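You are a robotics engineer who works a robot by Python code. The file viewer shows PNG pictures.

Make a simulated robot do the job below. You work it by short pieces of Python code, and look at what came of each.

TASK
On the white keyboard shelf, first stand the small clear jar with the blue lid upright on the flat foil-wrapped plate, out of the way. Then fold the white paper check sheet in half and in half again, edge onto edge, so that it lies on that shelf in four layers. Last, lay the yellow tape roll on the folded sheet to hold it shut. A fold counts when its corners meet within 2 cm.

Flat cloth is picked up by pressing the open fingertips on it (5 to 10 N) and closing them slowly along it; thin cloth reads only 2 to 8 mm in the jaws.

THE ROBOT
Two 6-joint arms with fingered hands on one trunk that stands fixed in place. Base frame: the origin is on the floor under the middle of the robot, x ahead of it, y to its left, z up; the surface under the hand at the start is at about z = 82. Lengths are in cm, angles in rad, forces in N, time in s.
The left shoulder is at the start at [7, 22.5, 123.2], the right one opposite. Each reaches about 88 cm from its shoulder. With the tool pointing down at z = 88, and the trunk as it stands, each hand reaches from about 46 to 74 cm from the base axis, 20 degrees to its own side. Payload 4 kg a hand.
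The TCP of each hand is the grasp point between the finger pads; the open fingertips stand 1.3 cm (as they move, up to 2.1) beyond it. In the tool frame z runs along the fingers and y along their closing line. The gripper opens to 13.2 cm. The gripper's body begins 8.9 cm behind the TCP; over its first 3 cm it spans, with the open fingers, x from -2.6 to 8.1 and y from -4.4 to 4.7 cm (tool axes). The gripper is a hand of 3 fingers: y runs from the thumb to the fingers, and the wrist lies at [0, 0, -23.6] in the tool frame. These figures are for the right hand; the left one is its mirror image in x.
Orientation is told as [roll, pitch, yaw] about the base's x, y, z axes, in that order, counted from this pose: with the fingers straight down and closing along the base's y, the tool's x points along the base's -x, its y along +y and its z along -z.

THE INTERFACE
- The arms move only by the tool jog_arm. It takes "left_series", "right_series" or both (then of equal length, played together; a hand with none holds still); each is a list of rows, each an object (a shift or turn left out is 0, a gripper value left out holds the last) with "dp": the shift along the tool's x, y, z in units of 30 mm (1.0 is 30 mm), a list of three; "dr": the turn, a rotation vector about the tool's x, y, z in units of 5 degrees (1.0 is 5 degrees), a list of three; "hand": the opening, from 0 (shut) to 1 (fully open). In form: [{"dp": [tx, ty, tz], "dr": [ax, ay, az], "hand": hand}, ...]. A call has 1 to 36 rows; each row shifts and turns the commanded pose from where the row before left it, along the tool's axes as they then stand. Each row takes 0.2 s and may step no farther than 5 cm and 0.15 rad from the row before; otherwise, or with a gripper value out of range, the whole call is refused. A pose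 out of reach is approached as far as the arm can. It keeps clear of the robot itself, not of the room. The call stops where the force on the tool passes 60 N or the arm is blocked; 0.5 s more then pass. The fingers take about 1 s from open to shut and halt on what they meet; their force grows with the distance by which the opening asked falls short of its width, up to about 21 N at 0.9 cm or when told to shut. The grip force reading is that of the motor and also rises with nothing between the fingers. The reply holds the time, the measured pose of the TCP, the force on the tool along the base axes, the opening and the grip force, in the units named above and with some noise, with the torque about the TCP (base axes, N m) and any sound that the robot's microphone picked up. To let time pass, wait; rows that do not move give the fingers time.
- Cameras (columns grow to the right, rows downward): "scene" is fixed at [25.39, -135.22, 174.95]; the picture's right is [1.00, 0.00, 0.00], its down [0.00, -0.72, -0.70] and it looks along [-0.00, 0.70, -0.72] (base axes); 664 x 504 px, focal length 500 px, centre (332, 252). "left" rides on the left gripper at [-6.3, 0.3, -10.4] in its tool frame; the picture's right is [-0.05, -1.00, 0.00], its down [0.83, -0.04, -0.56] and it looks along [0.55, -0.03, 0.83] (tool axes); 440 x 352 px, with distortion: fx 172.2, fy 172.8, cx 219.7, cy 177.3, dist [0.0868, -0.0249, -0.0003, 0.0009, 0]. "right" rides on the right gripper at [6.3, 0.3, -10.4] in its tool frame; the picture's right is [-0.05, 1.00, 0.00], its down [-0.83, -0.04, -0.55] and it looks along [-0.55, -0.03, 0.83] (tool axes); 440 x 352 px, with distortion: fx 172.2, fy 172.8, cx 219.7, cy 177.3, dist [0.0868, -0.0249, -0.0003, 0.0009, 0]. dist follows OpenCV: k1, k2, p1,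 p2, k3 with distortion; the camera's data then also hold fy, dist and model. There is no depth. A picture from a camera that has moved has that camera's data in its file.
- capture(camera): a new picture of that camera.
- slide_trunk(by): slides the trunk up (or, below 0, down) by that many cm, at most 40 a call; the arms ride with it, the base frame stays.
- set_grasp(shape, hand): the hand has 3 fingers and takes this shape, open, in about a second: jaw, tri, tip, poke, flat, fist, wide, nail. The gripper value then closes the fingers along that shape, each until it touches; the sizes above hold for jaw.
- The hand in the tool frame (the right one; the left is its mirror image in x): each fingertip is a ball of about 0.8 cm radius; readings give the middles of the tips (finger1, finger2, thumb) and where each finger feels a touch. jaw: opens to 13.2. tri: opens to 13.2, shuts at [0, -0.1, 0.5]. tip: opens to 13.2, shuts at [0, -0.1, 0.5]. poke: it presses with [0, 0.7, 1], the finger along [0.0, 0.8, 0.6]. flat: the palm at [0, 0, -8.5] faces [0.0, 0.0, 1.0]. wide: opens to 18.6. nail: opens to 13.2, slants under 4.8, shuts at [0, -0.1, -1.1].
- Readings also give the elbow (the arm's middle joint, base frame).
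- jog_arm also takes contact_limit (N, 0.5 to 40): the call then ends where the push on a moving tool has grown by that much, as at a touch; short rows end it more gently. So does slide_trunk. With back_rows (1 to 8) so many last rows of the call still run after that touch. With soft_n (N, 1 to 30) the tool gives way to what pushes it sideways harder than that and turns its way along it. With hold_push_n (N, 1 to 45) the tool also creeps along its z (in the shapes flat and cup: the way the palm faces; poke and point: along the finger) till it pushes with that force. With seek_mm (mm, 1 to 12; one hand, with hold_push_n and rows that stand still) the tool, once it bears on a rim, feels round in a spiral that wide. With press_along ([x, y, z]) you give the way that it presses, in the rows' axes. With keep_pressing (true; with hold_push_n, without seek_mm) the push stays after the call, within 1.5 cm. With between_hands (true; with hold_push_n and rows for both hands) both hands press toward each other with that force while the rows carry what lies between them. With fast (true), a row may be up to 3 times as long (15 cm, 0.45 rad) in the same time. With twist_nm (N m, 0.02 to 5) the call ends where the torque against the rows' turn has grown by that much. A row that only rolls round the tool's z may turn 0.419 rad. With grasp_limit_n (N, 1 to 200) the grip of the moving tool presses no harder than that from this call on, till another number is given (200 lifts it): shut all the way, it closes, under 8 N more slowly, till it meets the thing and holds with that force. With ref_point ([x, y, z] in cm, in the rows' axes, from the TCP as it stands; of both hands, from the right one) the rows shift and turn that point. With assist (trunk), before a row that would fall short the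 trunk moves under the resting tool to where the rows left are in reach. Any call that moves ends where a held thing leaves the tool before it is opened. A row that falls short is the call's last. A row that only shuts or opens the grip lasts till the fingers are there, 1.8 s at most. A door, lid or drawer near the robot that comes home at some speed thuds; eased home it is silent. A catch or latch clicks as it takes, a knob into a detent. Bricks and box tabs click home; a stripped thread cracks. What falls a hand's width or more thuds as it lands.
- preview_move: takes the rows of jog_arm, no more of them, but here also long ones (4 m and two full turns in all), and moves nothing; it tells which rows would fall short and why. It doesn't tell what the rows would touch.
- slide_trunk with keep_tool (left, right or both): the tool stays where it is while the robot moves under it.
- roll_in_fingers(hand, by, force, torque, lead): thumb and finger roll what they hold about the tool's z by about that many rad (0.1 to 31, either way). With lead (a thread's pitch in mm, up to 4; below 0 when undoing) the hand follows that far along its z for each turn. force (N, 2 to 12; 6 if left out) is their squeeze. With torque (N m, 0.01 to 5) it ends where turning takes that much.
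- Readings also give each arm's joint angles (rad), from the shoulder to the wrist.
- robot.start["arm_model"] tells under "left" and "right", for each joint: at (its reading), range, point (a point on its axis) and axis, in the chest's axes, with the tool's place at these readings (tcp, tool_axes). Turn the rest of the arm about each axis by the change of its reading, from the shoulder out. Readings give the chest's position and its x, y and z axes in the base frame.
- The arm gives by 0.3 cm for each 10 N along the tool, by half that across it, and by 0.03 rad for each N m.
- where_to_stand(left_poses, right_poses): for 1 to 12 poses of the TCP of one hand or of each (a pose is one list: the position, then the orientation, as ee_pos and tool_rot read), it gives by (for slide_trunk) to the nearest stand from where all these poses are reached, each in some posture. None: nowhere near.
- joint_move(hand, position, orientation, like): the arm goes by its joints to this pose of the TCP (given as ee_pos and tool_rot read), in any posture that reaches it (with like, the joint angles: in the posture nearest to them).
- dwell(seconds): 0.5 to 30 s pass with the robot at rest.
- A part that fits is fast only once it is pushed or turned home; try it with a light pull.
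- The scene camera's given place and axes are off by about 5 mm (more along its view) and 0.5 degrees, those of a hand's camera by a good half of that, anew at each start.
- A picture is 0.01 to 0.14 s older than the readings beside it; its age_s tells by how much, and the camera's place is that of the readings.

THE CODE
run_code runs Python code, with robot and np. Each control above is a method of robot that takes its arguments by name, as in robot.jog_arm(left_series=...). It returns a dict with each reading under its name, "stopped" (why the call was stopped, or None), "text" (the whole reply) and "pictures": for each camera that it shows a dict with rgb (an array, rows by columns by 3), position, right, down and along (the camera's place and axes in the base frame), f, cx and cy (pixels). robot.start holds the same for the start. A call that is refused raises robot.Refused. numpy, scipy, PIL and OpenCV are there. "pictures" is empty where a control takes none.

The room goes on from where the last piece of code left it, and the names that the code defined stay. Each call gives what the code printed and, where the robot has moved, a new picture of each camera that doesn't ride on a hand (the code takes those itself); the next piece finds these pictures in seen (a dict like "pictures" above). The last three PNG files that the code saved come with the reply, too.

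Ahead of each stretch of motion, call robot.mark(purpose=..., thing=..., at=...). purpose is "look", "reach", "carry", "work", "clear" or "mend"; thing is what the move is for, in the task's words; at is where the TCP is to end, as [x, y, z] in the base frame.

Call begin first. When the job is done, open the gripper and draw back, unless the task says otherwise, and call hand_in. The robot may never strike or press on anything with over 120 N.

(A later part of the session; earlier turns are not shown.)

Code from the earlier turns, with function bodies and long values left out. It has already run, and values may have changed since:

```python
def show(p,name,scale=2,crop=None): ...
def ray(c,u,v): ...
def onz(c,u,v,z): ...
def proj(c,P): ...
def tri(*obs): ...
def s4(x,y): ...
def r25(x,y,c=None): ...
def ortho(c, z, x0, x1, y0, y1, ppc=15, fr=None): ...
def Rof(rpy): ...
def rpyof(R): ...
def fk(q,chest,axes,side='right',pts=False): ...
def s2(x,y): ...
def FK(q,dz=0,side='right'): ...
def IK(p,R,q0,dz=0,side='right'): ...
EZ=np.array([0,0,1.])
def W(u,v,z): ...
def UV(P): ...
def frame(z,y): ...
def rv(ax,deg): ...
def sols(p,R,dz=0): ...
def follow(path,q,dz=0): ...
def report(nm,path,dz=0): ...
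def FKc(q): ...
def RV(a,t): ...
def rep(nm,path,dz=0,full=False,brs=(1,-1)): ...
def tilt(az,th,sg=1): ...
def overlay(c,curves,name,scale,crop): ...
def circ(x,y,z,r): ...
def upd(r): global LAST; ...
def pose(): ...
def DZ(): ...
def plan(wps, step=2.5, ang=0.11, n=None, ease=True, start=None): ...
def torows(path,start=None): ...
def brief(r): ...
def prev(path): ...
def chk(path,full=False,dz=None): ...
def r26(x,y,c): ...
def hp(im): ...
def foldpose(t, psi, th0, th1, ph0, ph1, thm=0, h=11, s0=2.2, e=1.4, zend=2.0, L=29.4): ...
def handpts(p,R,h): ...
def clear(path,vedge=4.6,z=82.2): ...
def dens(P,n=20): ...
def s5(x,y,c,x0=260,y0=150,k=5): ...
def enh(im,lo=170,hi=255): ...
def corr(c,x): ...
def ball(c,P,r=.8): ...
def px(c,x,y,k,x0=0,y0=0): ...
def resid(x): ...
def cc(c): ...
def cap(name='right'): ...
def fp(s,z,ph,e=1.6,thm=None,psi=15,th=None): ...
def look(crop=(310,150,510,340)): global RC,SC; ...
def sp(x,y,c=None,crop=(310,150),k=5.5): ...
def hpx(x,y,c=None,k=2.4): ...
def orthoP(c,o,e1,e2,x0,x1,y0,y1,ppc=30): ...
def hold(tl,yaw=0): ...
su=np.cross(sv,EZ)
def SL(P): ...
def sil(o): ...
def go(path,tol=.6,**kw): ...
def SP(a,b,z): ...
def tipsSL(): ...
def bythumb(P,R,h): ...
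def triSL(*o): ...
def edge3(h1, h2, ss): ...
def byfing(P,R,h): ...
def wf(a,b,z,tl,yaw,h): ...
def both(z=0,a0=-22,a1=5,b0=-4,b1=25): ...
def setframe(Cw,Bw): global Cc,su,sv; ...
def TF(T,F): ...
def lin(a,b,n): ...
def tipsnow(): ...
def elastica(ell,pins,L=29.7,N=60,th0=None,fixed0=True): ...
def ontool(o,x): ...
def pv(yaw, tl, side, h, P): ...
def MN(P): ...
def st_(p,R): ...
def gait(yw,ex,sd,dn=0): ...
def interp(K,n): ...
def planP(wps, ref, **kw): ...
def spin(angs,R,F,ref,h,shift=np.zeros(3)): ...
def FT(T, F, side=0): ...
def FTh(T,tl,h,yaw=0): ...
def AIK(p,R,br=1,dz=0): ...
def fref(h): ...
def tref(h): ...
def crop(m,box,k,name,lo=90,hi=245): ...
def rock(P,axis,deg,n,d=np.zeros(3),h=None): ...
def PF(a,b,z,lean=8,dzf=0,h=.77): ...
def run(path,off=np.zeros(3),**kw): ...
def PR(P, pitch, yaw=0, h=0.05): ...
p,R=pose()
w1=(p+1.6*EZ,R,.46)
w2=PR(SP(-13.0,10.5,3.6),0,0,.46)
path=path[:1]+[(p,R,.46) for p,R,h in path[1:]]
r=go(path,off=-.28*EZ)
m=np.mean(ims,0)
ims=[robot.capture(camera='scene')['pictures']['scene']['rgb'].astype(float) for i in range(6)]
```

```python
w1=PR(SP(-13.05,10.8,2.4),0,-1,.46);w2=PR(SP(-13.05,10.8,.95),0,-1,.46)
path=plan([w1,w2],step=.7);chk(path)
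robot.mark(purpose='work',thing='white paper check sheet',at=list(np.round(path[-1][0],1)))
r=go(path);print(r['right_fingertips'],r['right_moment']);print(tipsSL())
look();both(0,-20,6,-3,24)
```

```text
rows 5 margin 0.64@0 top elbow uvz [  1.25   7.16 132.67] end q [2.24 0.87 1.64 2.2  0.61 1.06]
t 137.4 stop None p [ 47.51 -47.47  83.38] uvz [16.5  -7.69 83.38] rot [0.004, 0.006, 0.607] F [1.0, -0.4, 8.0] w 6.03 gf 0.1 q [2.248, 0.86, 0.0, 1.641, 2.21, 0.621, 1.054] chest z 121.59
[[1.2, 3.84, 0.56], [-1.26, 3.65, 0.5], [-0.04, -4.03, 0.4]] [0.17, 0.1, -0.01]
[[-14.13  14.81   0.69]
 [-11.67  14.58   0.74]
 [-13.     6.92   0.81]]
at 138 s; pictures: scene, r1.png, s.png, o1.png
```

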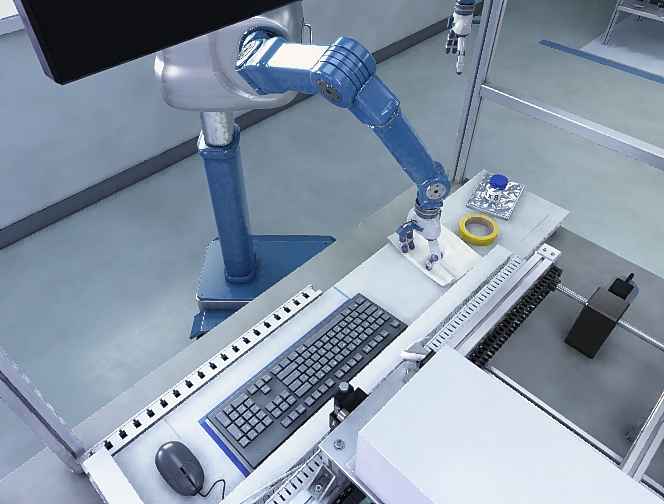

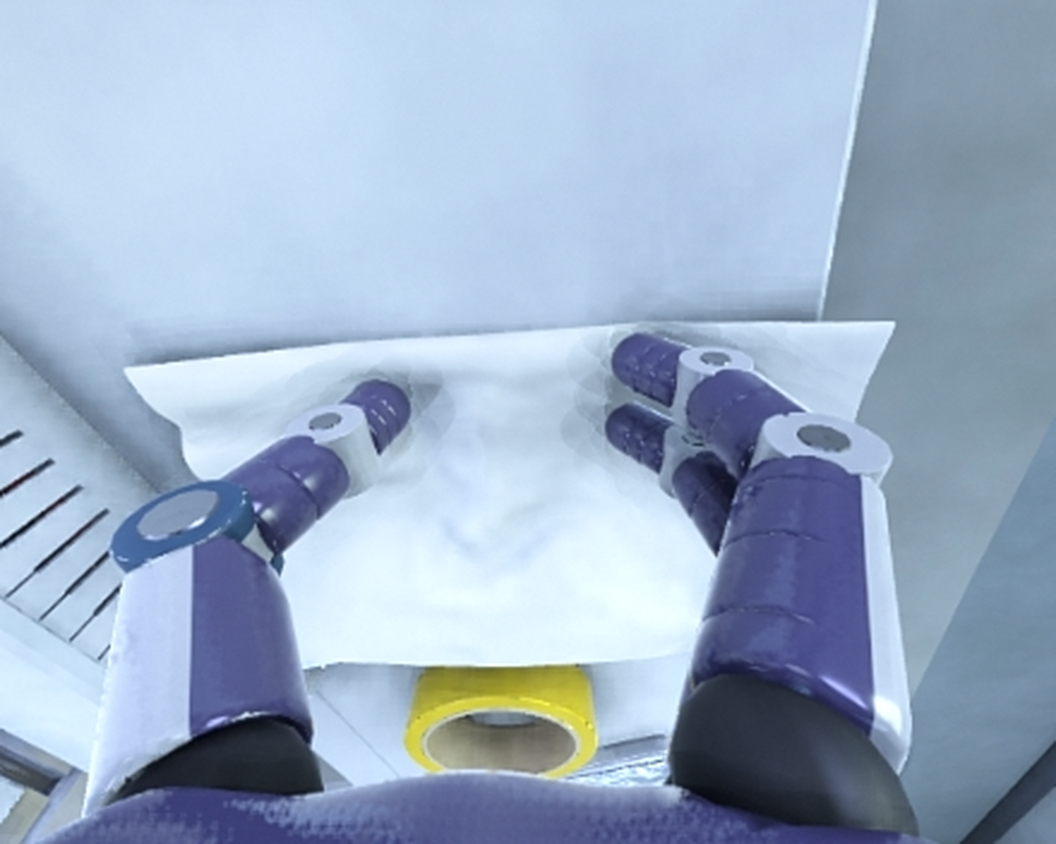

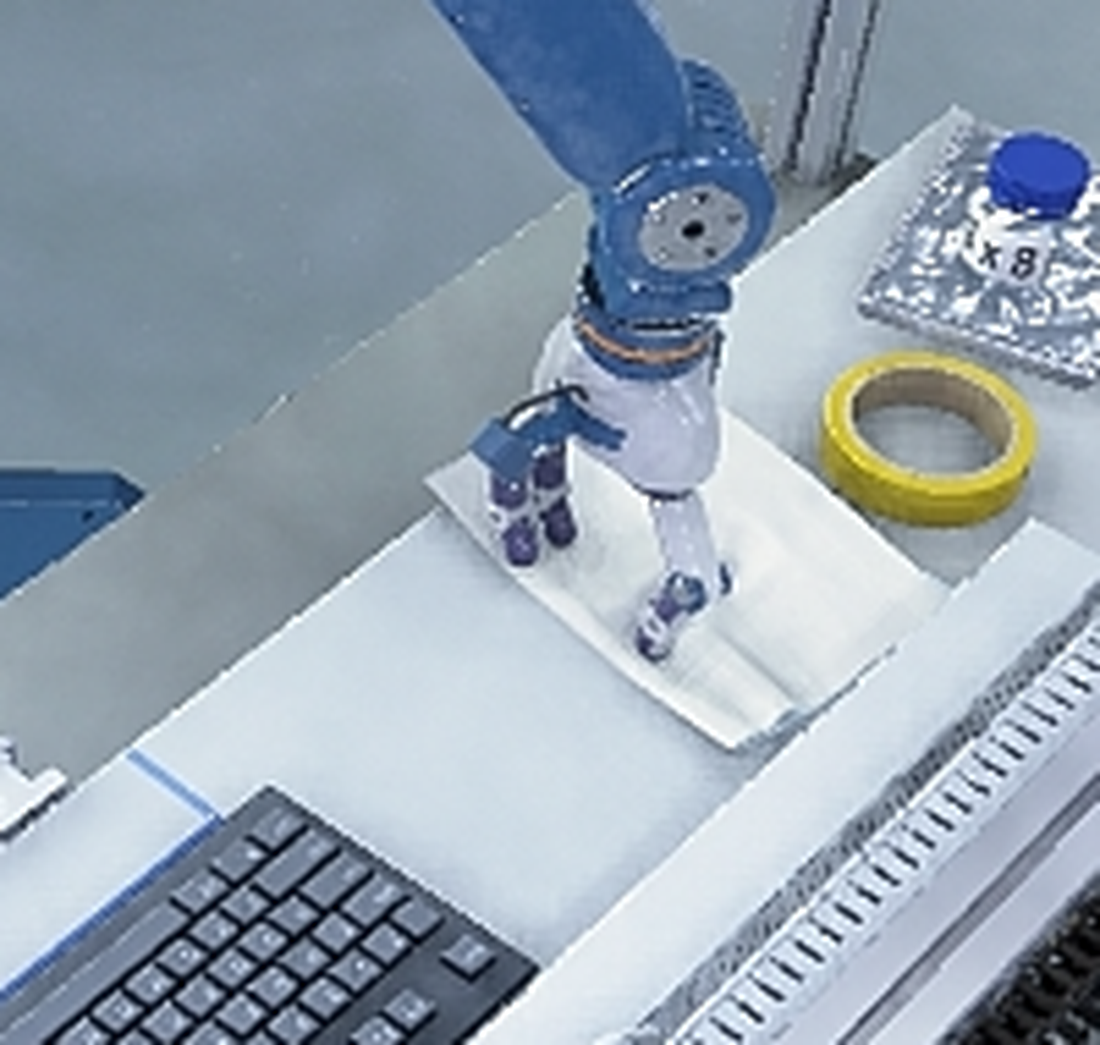

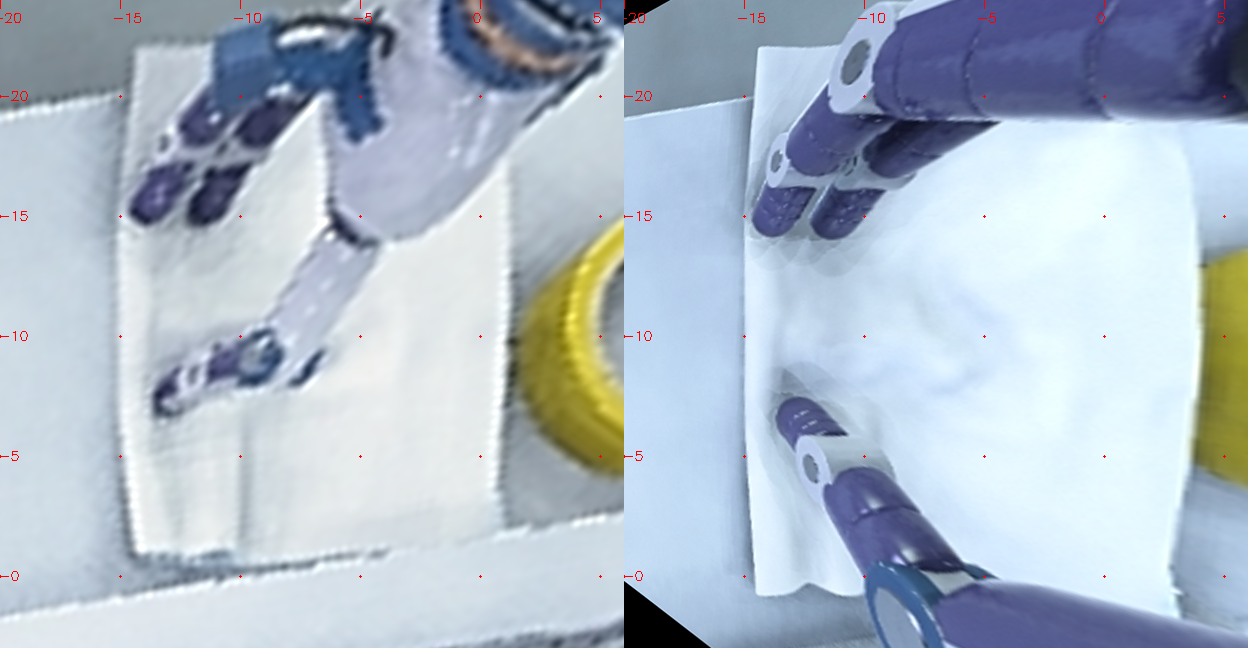

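```python
p,R=pose()
path=[(p,R,h) for h in np.linspace(.46,.27,5)[1:]]
r=run(path,hold_push_n=11,grasp_limit_n=6);print(r['right_fingertips'],r['right_moment']);print(tipsSL())
look();both(0,-20,6,-3,24)
```

```text
t 139.3 stop None p [ 47.4  -47.35  83.52] uvz [16.51 -7.53 83.52] rot [0.002, 0.004, 0.607] F [-0.5, 0.7, 9.7] w 3.98 gf 6.1 q [2.246, 0.86, 0.0, 1.644, 2.204, 0.616, 1.059] chest z 121.56
[[1.18, 2.64, 0.36], [-1.1, 2.67, 0.39], [0.0, -2.65, 0.28]] [0.19, 0.07, -0.03]
[[-14.14  13.77   1.02]
 [-11.86  13.76   0.98]
 [-13.04   8.46   1.08]]
at 140 s; pictures: scene, r1.png, s.png, o1.png
```

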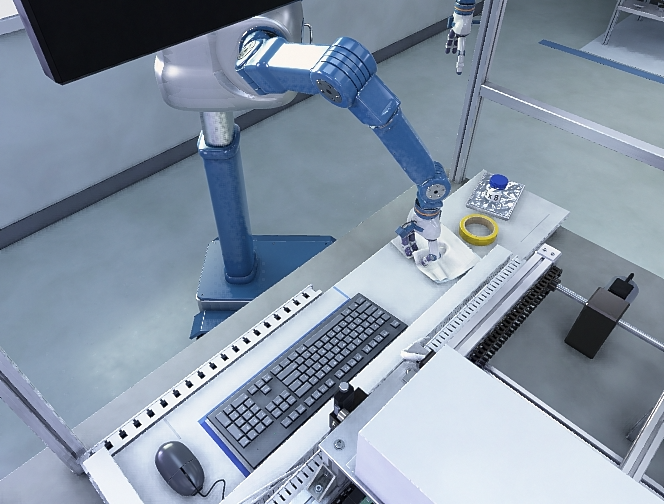

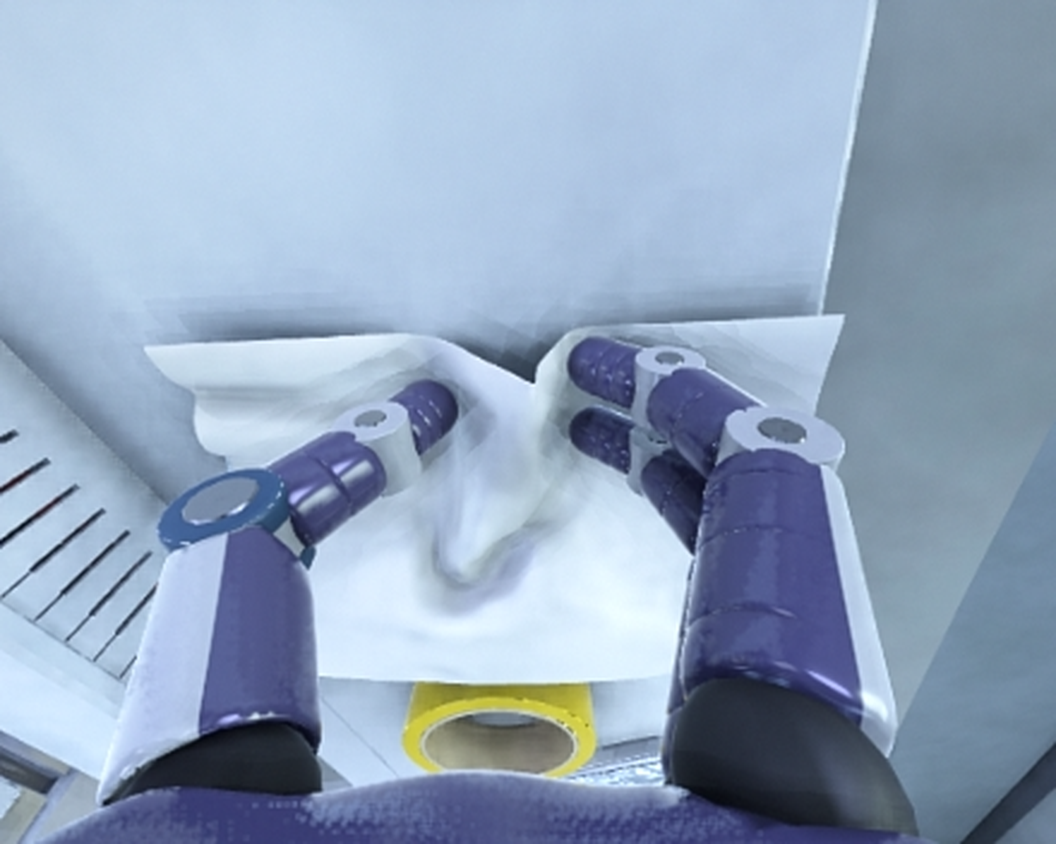

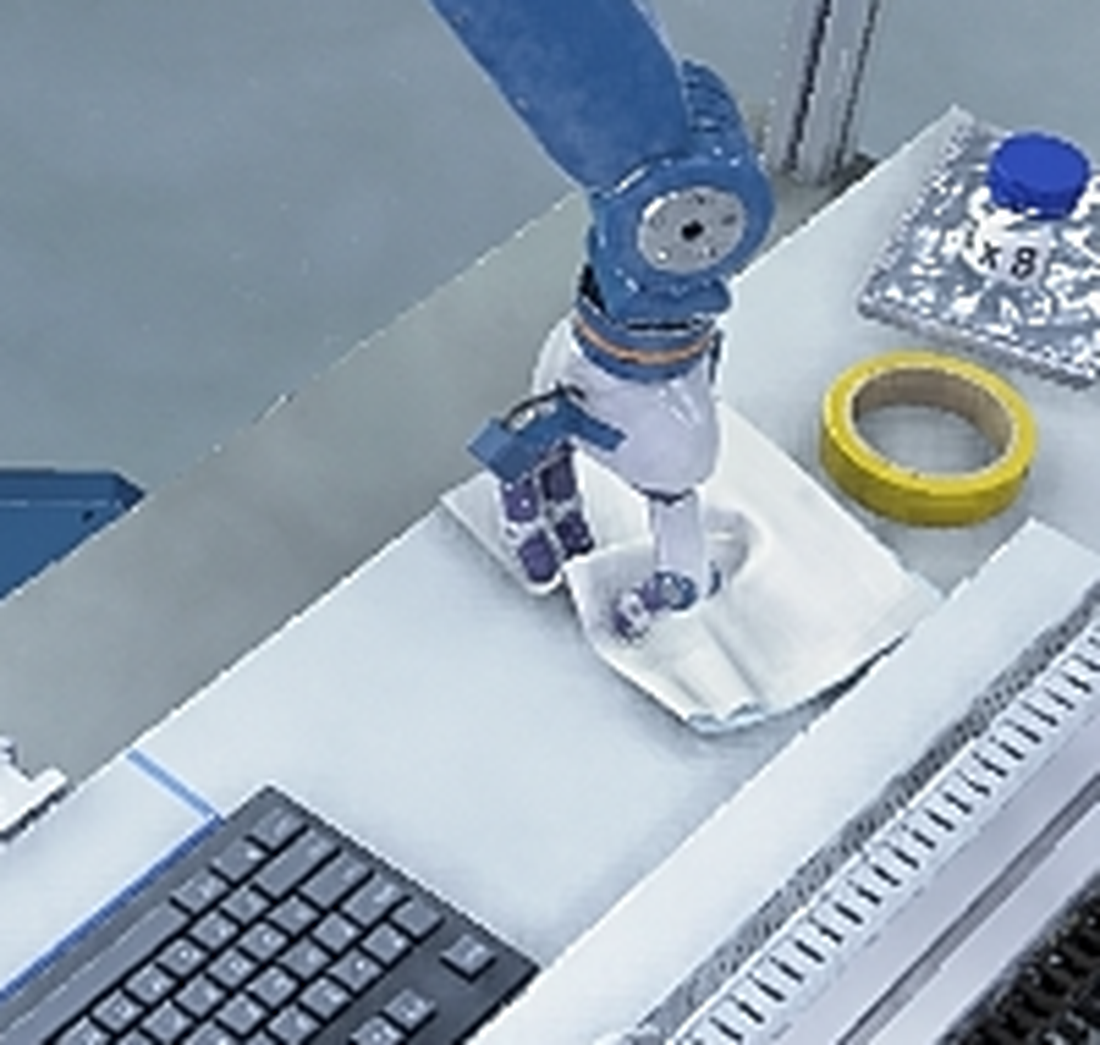

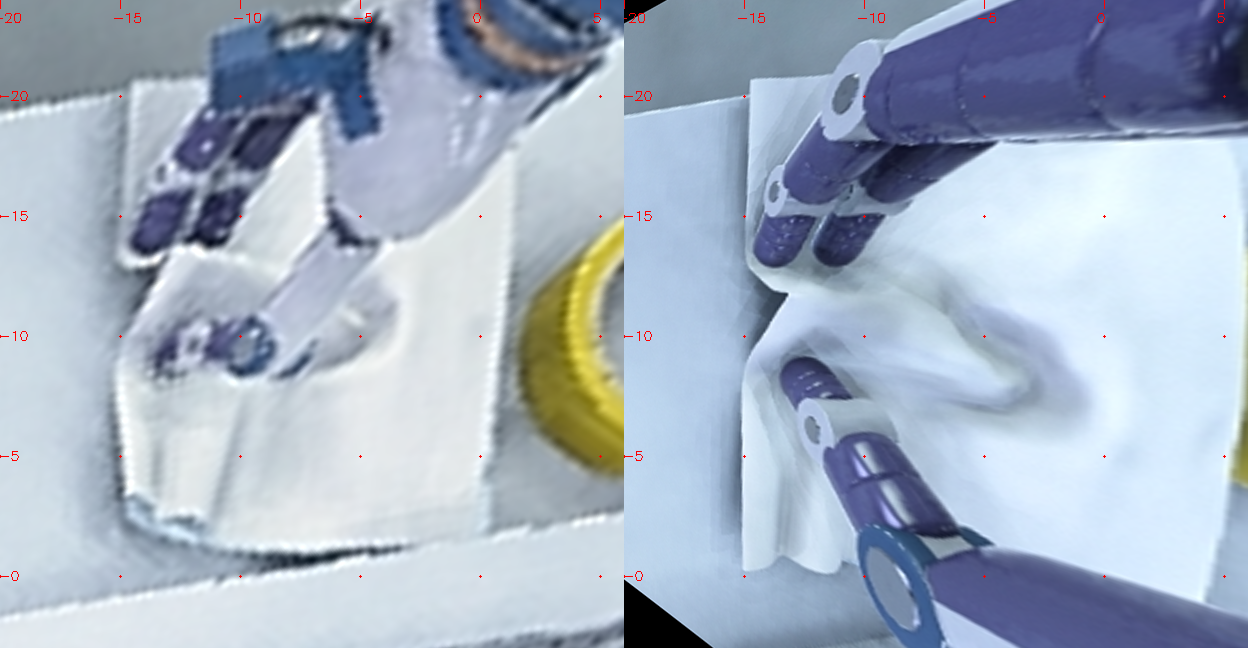

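```python
p,R=pose()
w1=(p+3.2*EZ+.5*su,R,.55);w2=PR(SP(-3.2,10.8,5.6),0,0,.55)
path=[(p-.1*EZ,R,.36),(p+.4*EZ,R,.46)]+[(p_,R_,.55) for p_,R_,h in plan([w1,w2],step=1.6,start=(p+.4*EZ,R))]
chk(path)
robot.mark(purpose='reach',thing='white paper check sheet',at=list(np.round(path[-1][0],1)))
r=go(path,off=-.3*EZ);print(r['right_fingertips']);print(tipsSL());look();both(0,-20,6,-3,24)
```

```text
rows 12 margin 0.21@11 top elbow uvz [ 10.18   7.65 134.88] end q [2.19 0.54 1.49 2.66 0.67 0.88]
t 143.4 stop None p [ 55.57 -42.    87.45] uvz [26.07 -9.52 87.45] rot [-0.006, 0.004, 0.617] F [0.2, -0.7, -0.1] w 7.35 gf 0.0 q [2.182, 0.536, 0.0, 1.485, 2.653, 0.668, 0.892] chest z 121.51
[[1.13, 4.37, 0.53], [-1.16, 4.43, 0.53], [0.0, -4.68, 0.32]]
[[-4.35 15.08  4.75]
 [-2.06 15.13  4.74]
 [-3.26  6.02  5.01]]
at 143 s; pictures: scene, r1.png, s.png, o1.png
```

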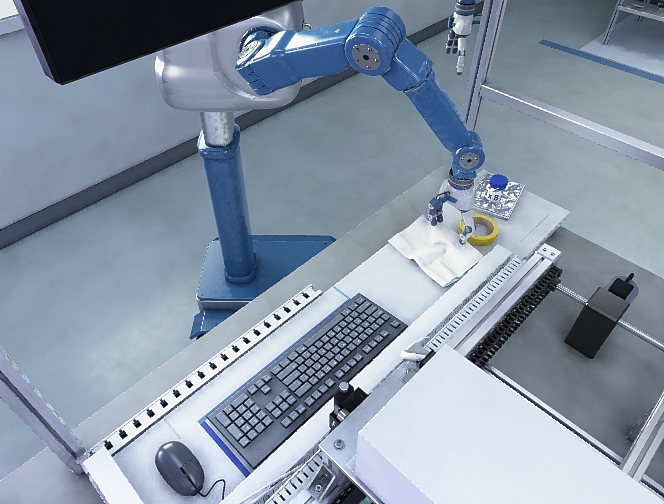

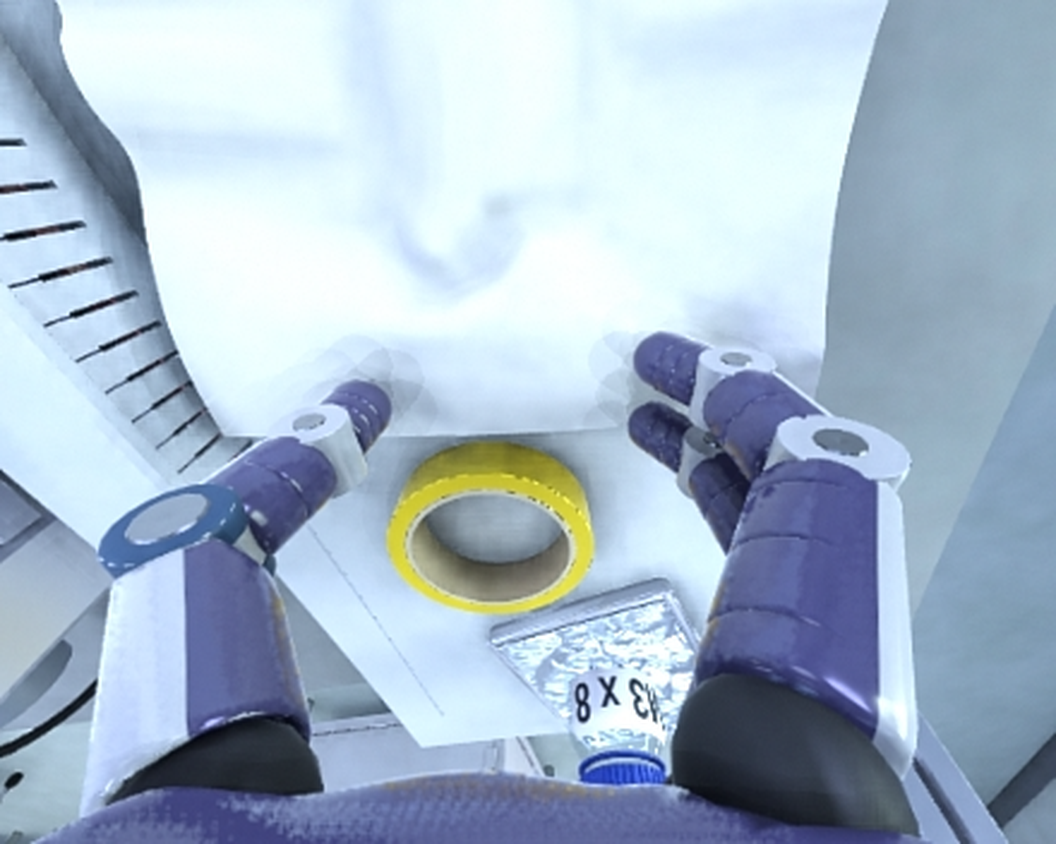

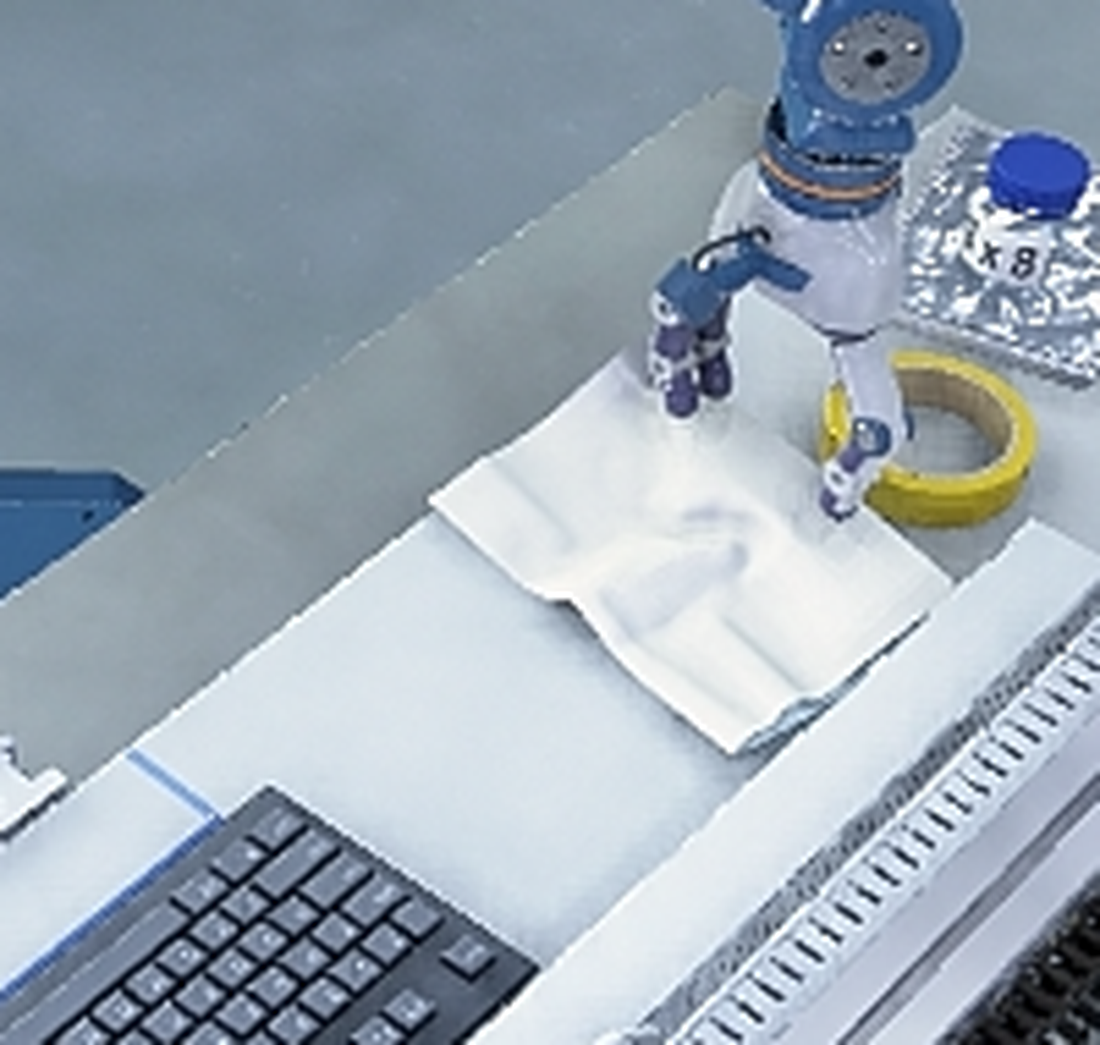

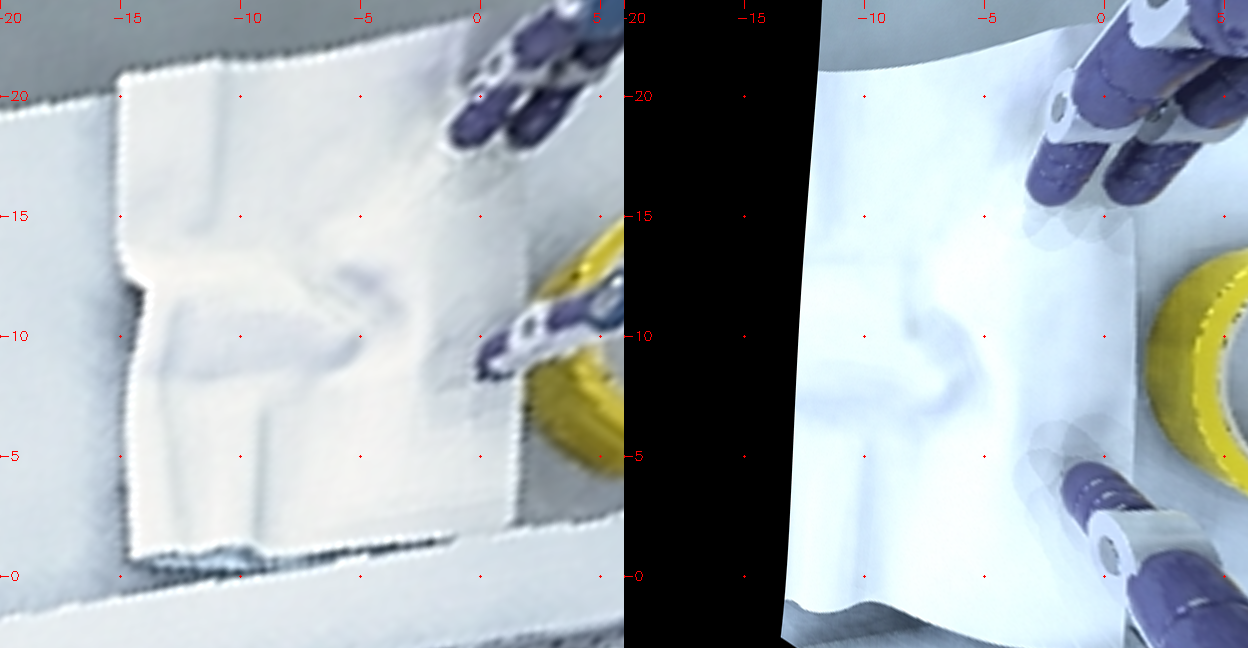

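```python
print(triSL(sp(953,581),hpx(222,436)));print(triSL(sp(731,754),sp(731,754)) if 0 else '')
w1=PR(SP(-3.3,10.85,3.0),0,0,.58);w2=PR(SP(-3.3,10.85,1.0),0,0,.58)
path=[(p_,R_,.58) for p_,R_,h in plan([w1,w2],step=.8)];chk(path)
robot.mark(purpose='work',thing='white paper check sheet',at=list(np.round(path[-1][0],1)))
r=go(path);print(r['right_fingertips'],r['right_moment']);print(tipsSL())
look();both(0,-20,6,-3,24)
```

```text
(array([-1.83,  0.31,  3.74]), [0.11, 0.11])

rows 7 margin 0.14@6 top elbow uvz [ 13.06   7.82 134.23] end q [2.06 0.52 1.44 2.73 0.59 0.83]
t 145.2 stop None p [ 55.63 -42.    83.38] uvz [26.11 -9.57 83.38] rot [0.003, -0.003, 0.62] F [-0.5, 0.3, 8.8] w 7.59 gf 0.2 q [2.059, 0.515, 0.0, 1.419, 2.745, 0.609, 0.815] chest z 121.6
[[1.19, 4.58, 0.45], [-1.3, 4.65, 0.51], [0.03, -4.79, 0.36]] [0.22, 0.18, 0.0]
[[-4.37 15.25  0.79]
 [-1.88 15.32  0.74]
 [-3.23  5.88  0.86]]
at 145 s; pictures: scene, r1.png, s.png, o1.png
```

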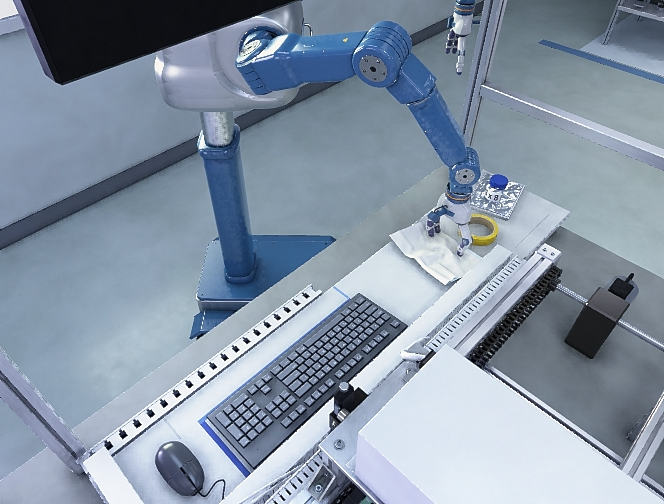

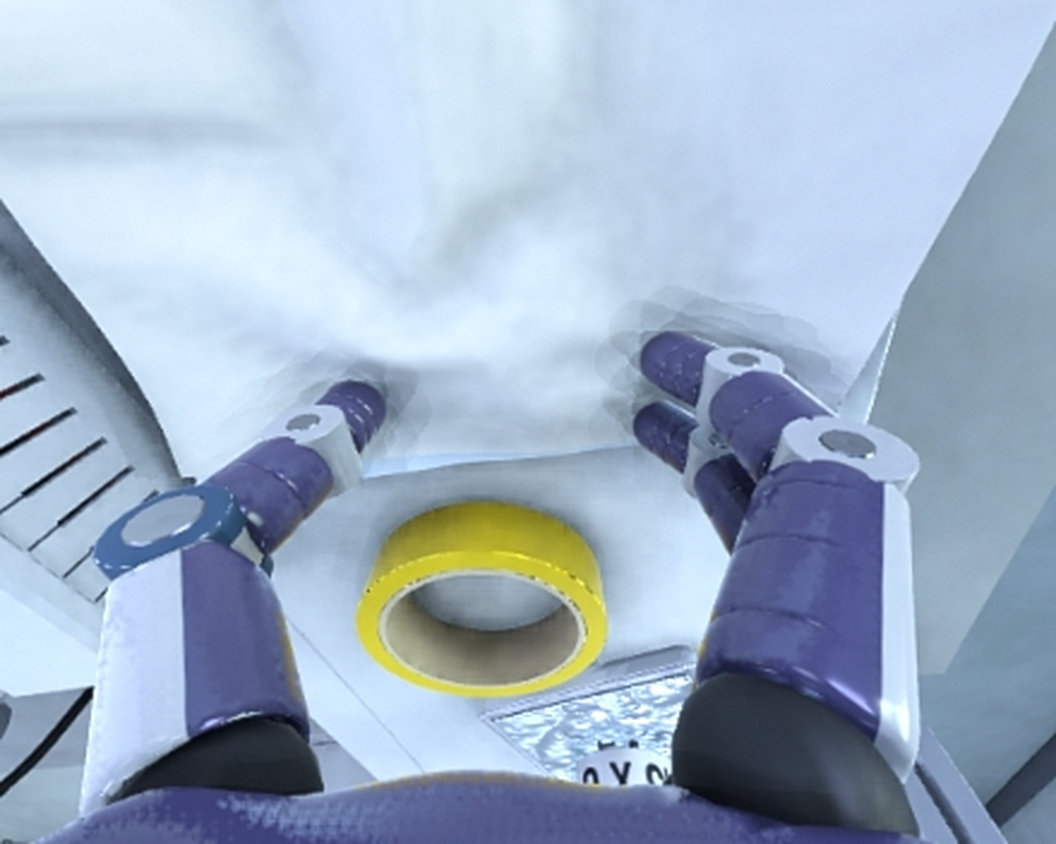

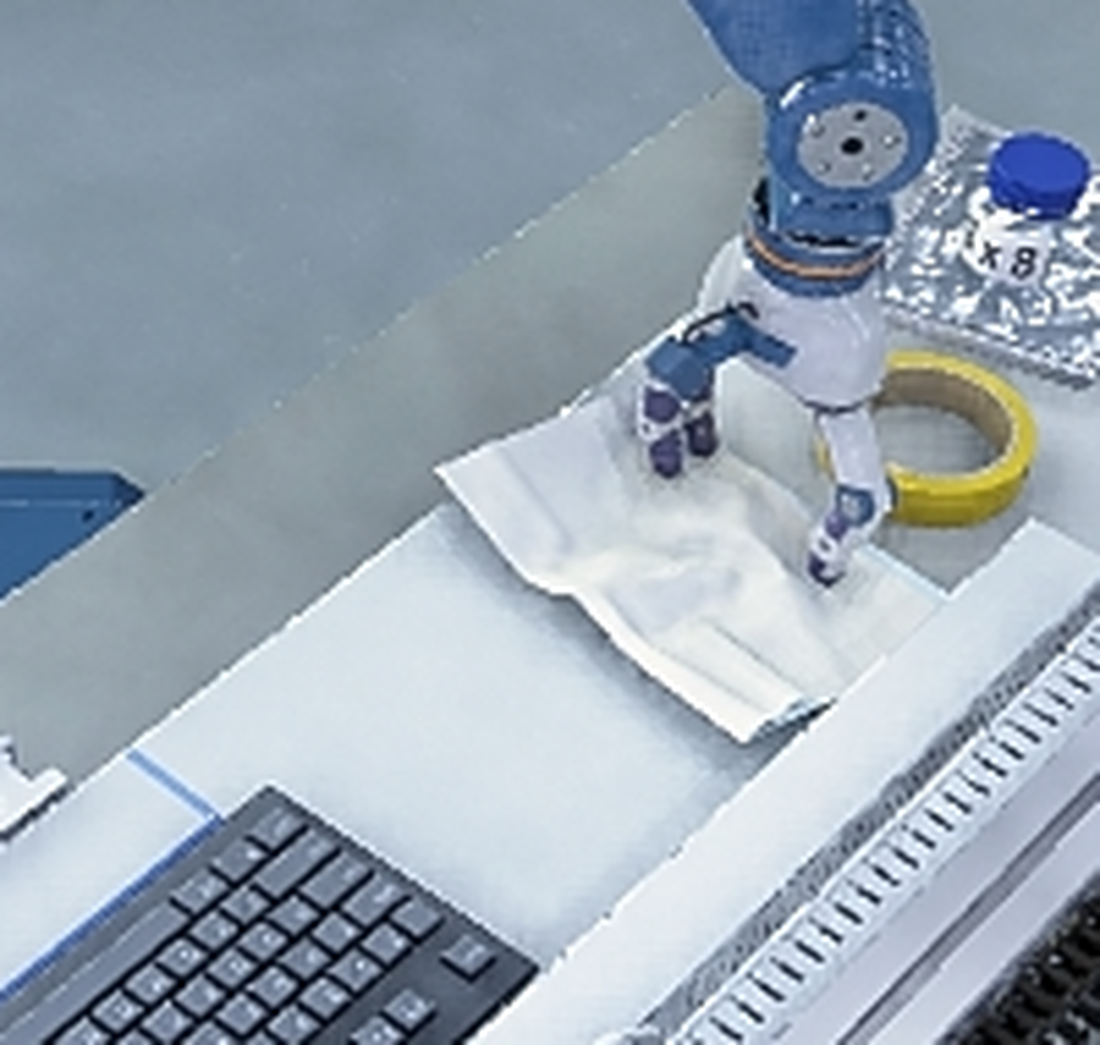

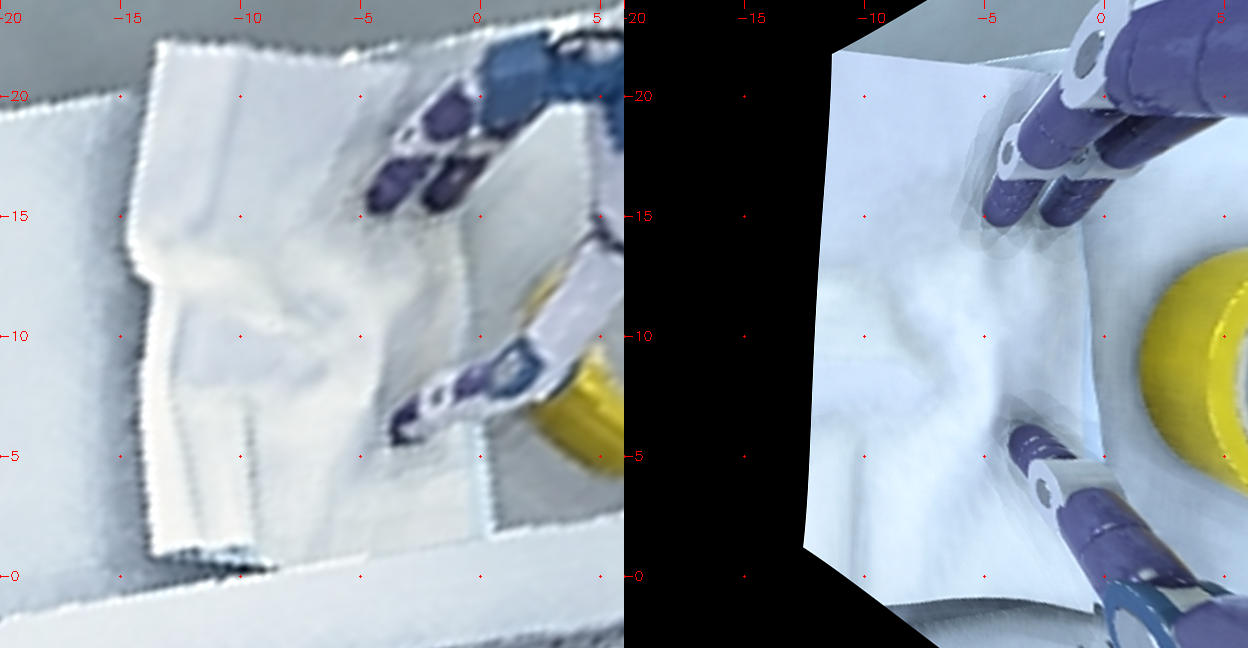

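```python
p,R=pose()
path=[(p,R,h) for h in np.linspace(.58,.31,7)[1:]]
r=run(path,hold_push_n=10,grasp_limit_n=6);print(r['right_fingertips'],r['right_moment']);print(tipsSL())
look();both(0,-20,6,-3,24)
```

```text
t 147.2 stop None p [ 55.49 -41.97  83.36] uvz [26.04 -9.45 83.36] rot [0.0, 0.003, 0.617] F [-0.8, 0.9, 9.0] w 4.43 gf 6.4 q [2.061, 0.513, 0.0, 1.424, 2.738, 0.607, 0.824] chest z 121.59
[[1.15, 3.24, 0.52], [-1.21, 2.74, 0.36], [0.0, -2.94, 0.29]] [0.13, 0.16, -0.03]
[[-4.42 14.02  0.69]
 [-2.07 13.51  0.85]
 [-3.3   7.84  0.92]]
at 148 s; pictures: scene, r1.png, s.png, o1.png
```

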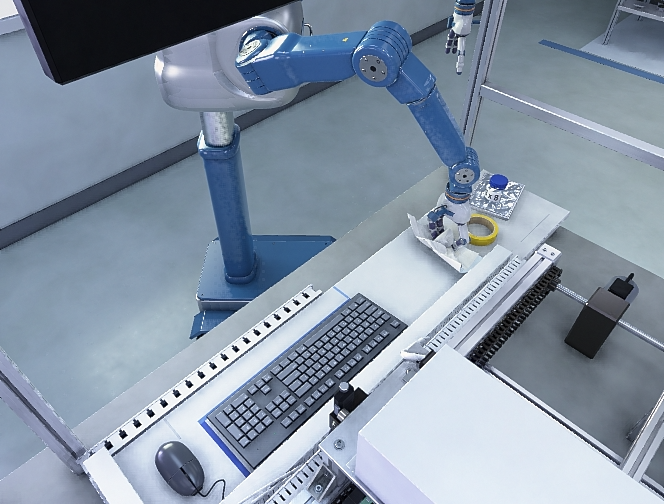

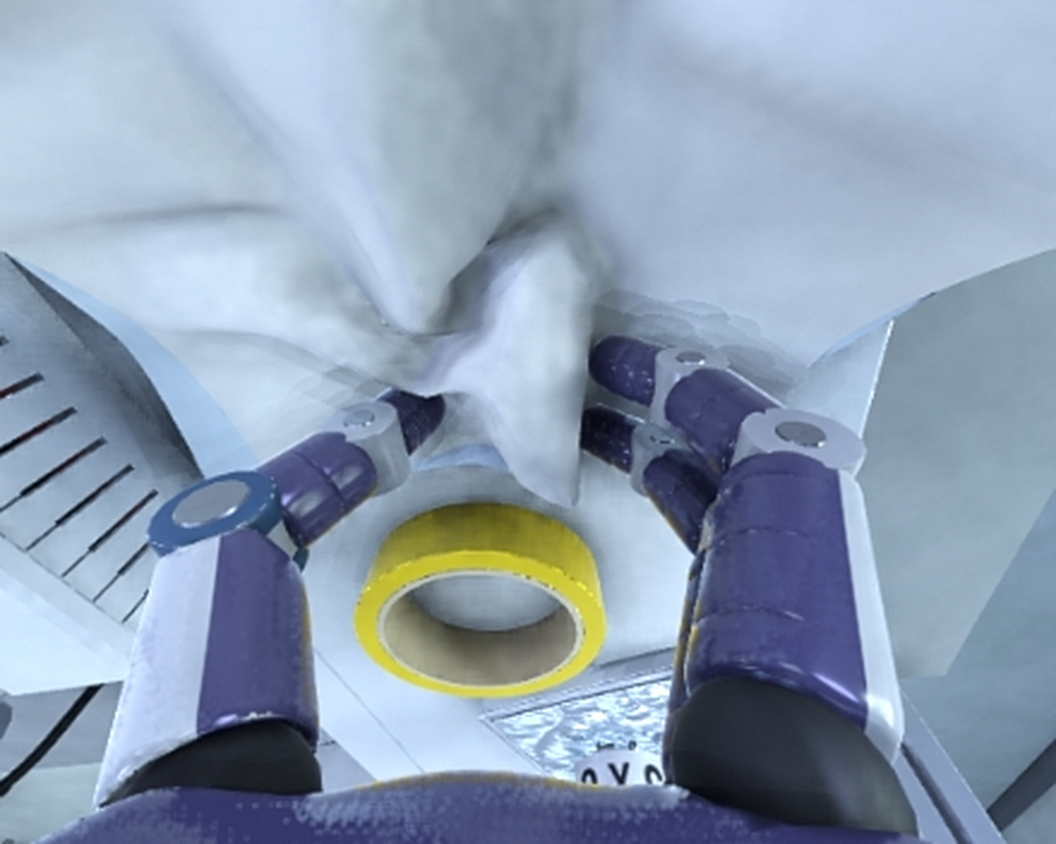

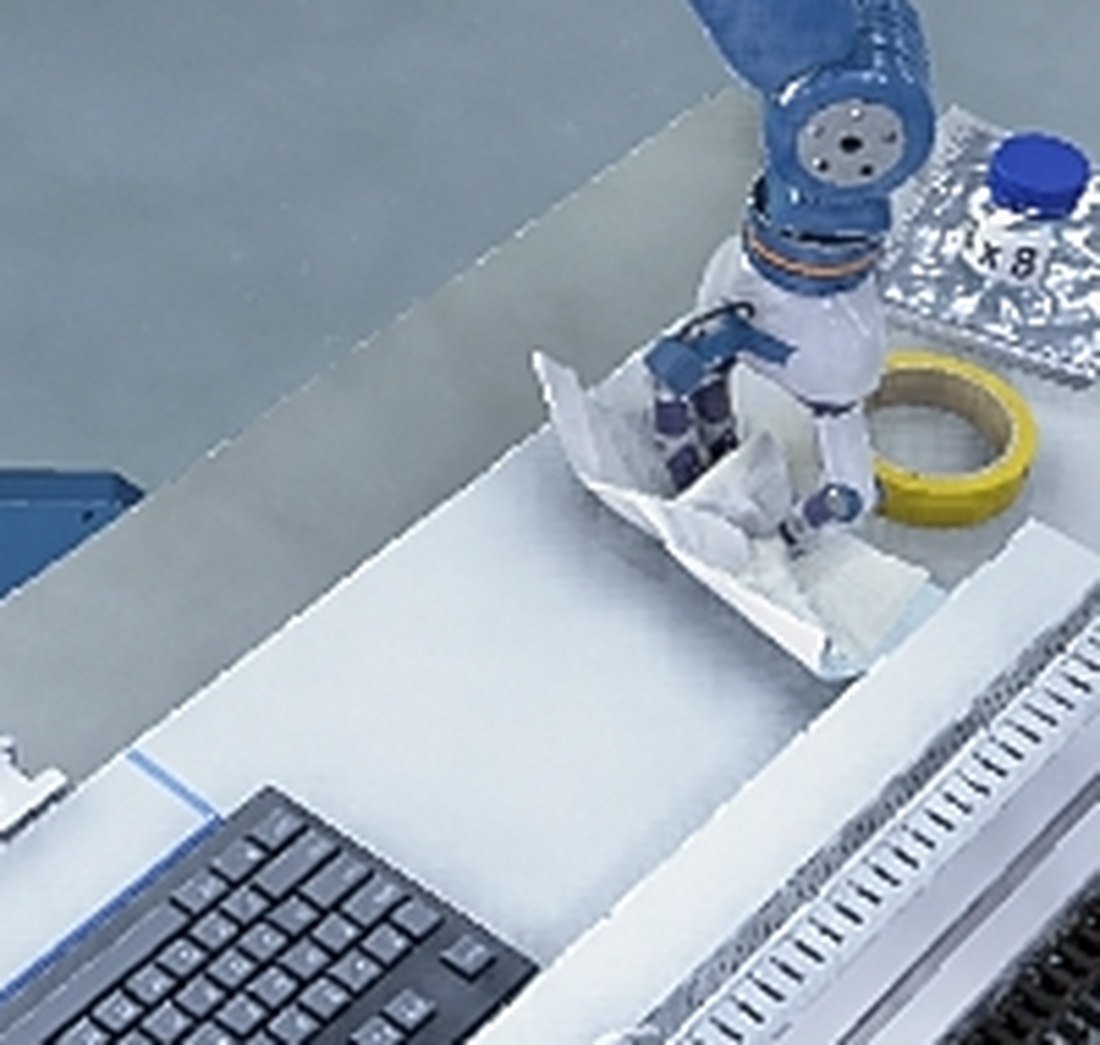

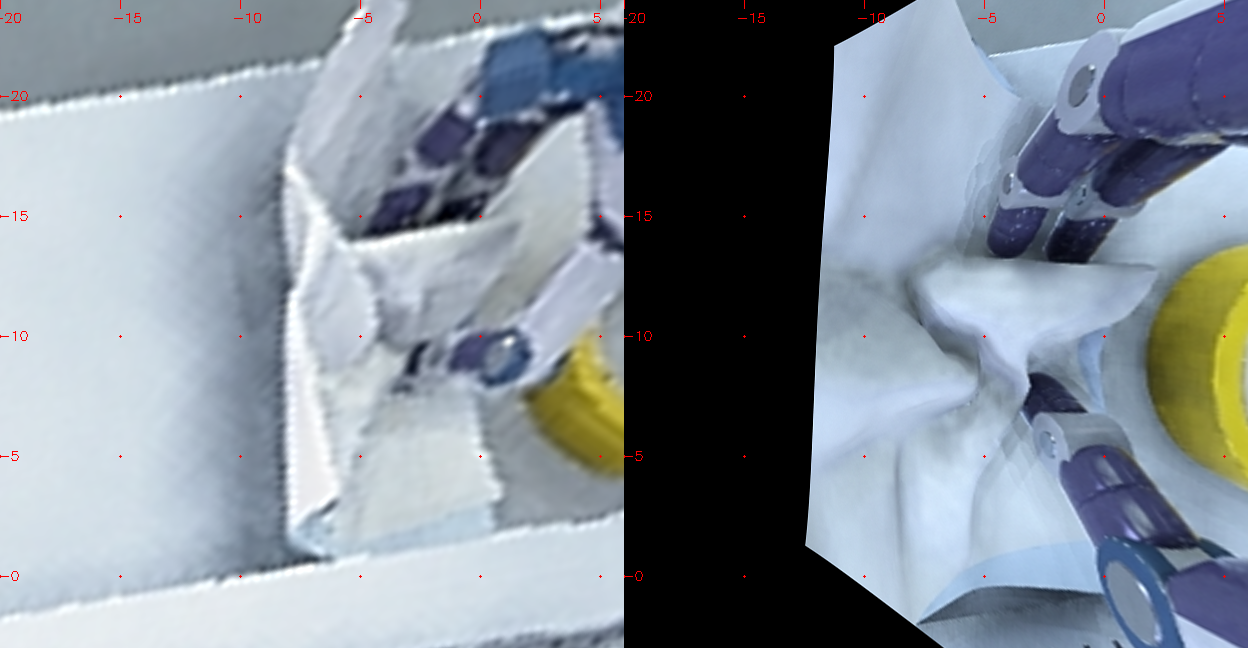

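```python
p,R=pose()
path=[(p,R,h) for h in np.linspace(.31,.68,9)[1:]]+[(p+.5*EZ,R,.71),(p+1.5*EZ,R,.74),(p+3*EZ,R,.74),(p+4*EZ,R,.74)]
robot.mark(purpose='mend',thing='white paper check sheet',at=list(np.round(path[-1][0],1)))
r=run(path,grasp_limit_n=2);print(r['right_fingertips'],r['right_moment']);print(tipsSL())
look();both(0,-20,6,-3,24)
```

```text
t 151.4 stop None p [ 55.64 -42.13  86.86] uvz [26.03 -9.67 86.86] rot [-0.004, 0.0, 0.619] F [-0.5, -0.8, -0.1] w 10.03 gf 0.0 q [2.168, 0.538, 0.0, 1.482, 2.662, 0.653, 0.88] chest z 121.59
[[1.19, 5.65, 0.49], [-1.21, 5.92, 0.43], [0.04, -5.87, 0.41]] [-0.01, -0.02, 0.0]
[[-4.44 16.21  4.2 ]
 [-2.04 16.47  4.26]
 [-3.31  4.69  4.32]]
at 152 s; pictures: scene, r1.png, s.png, o1.png
```

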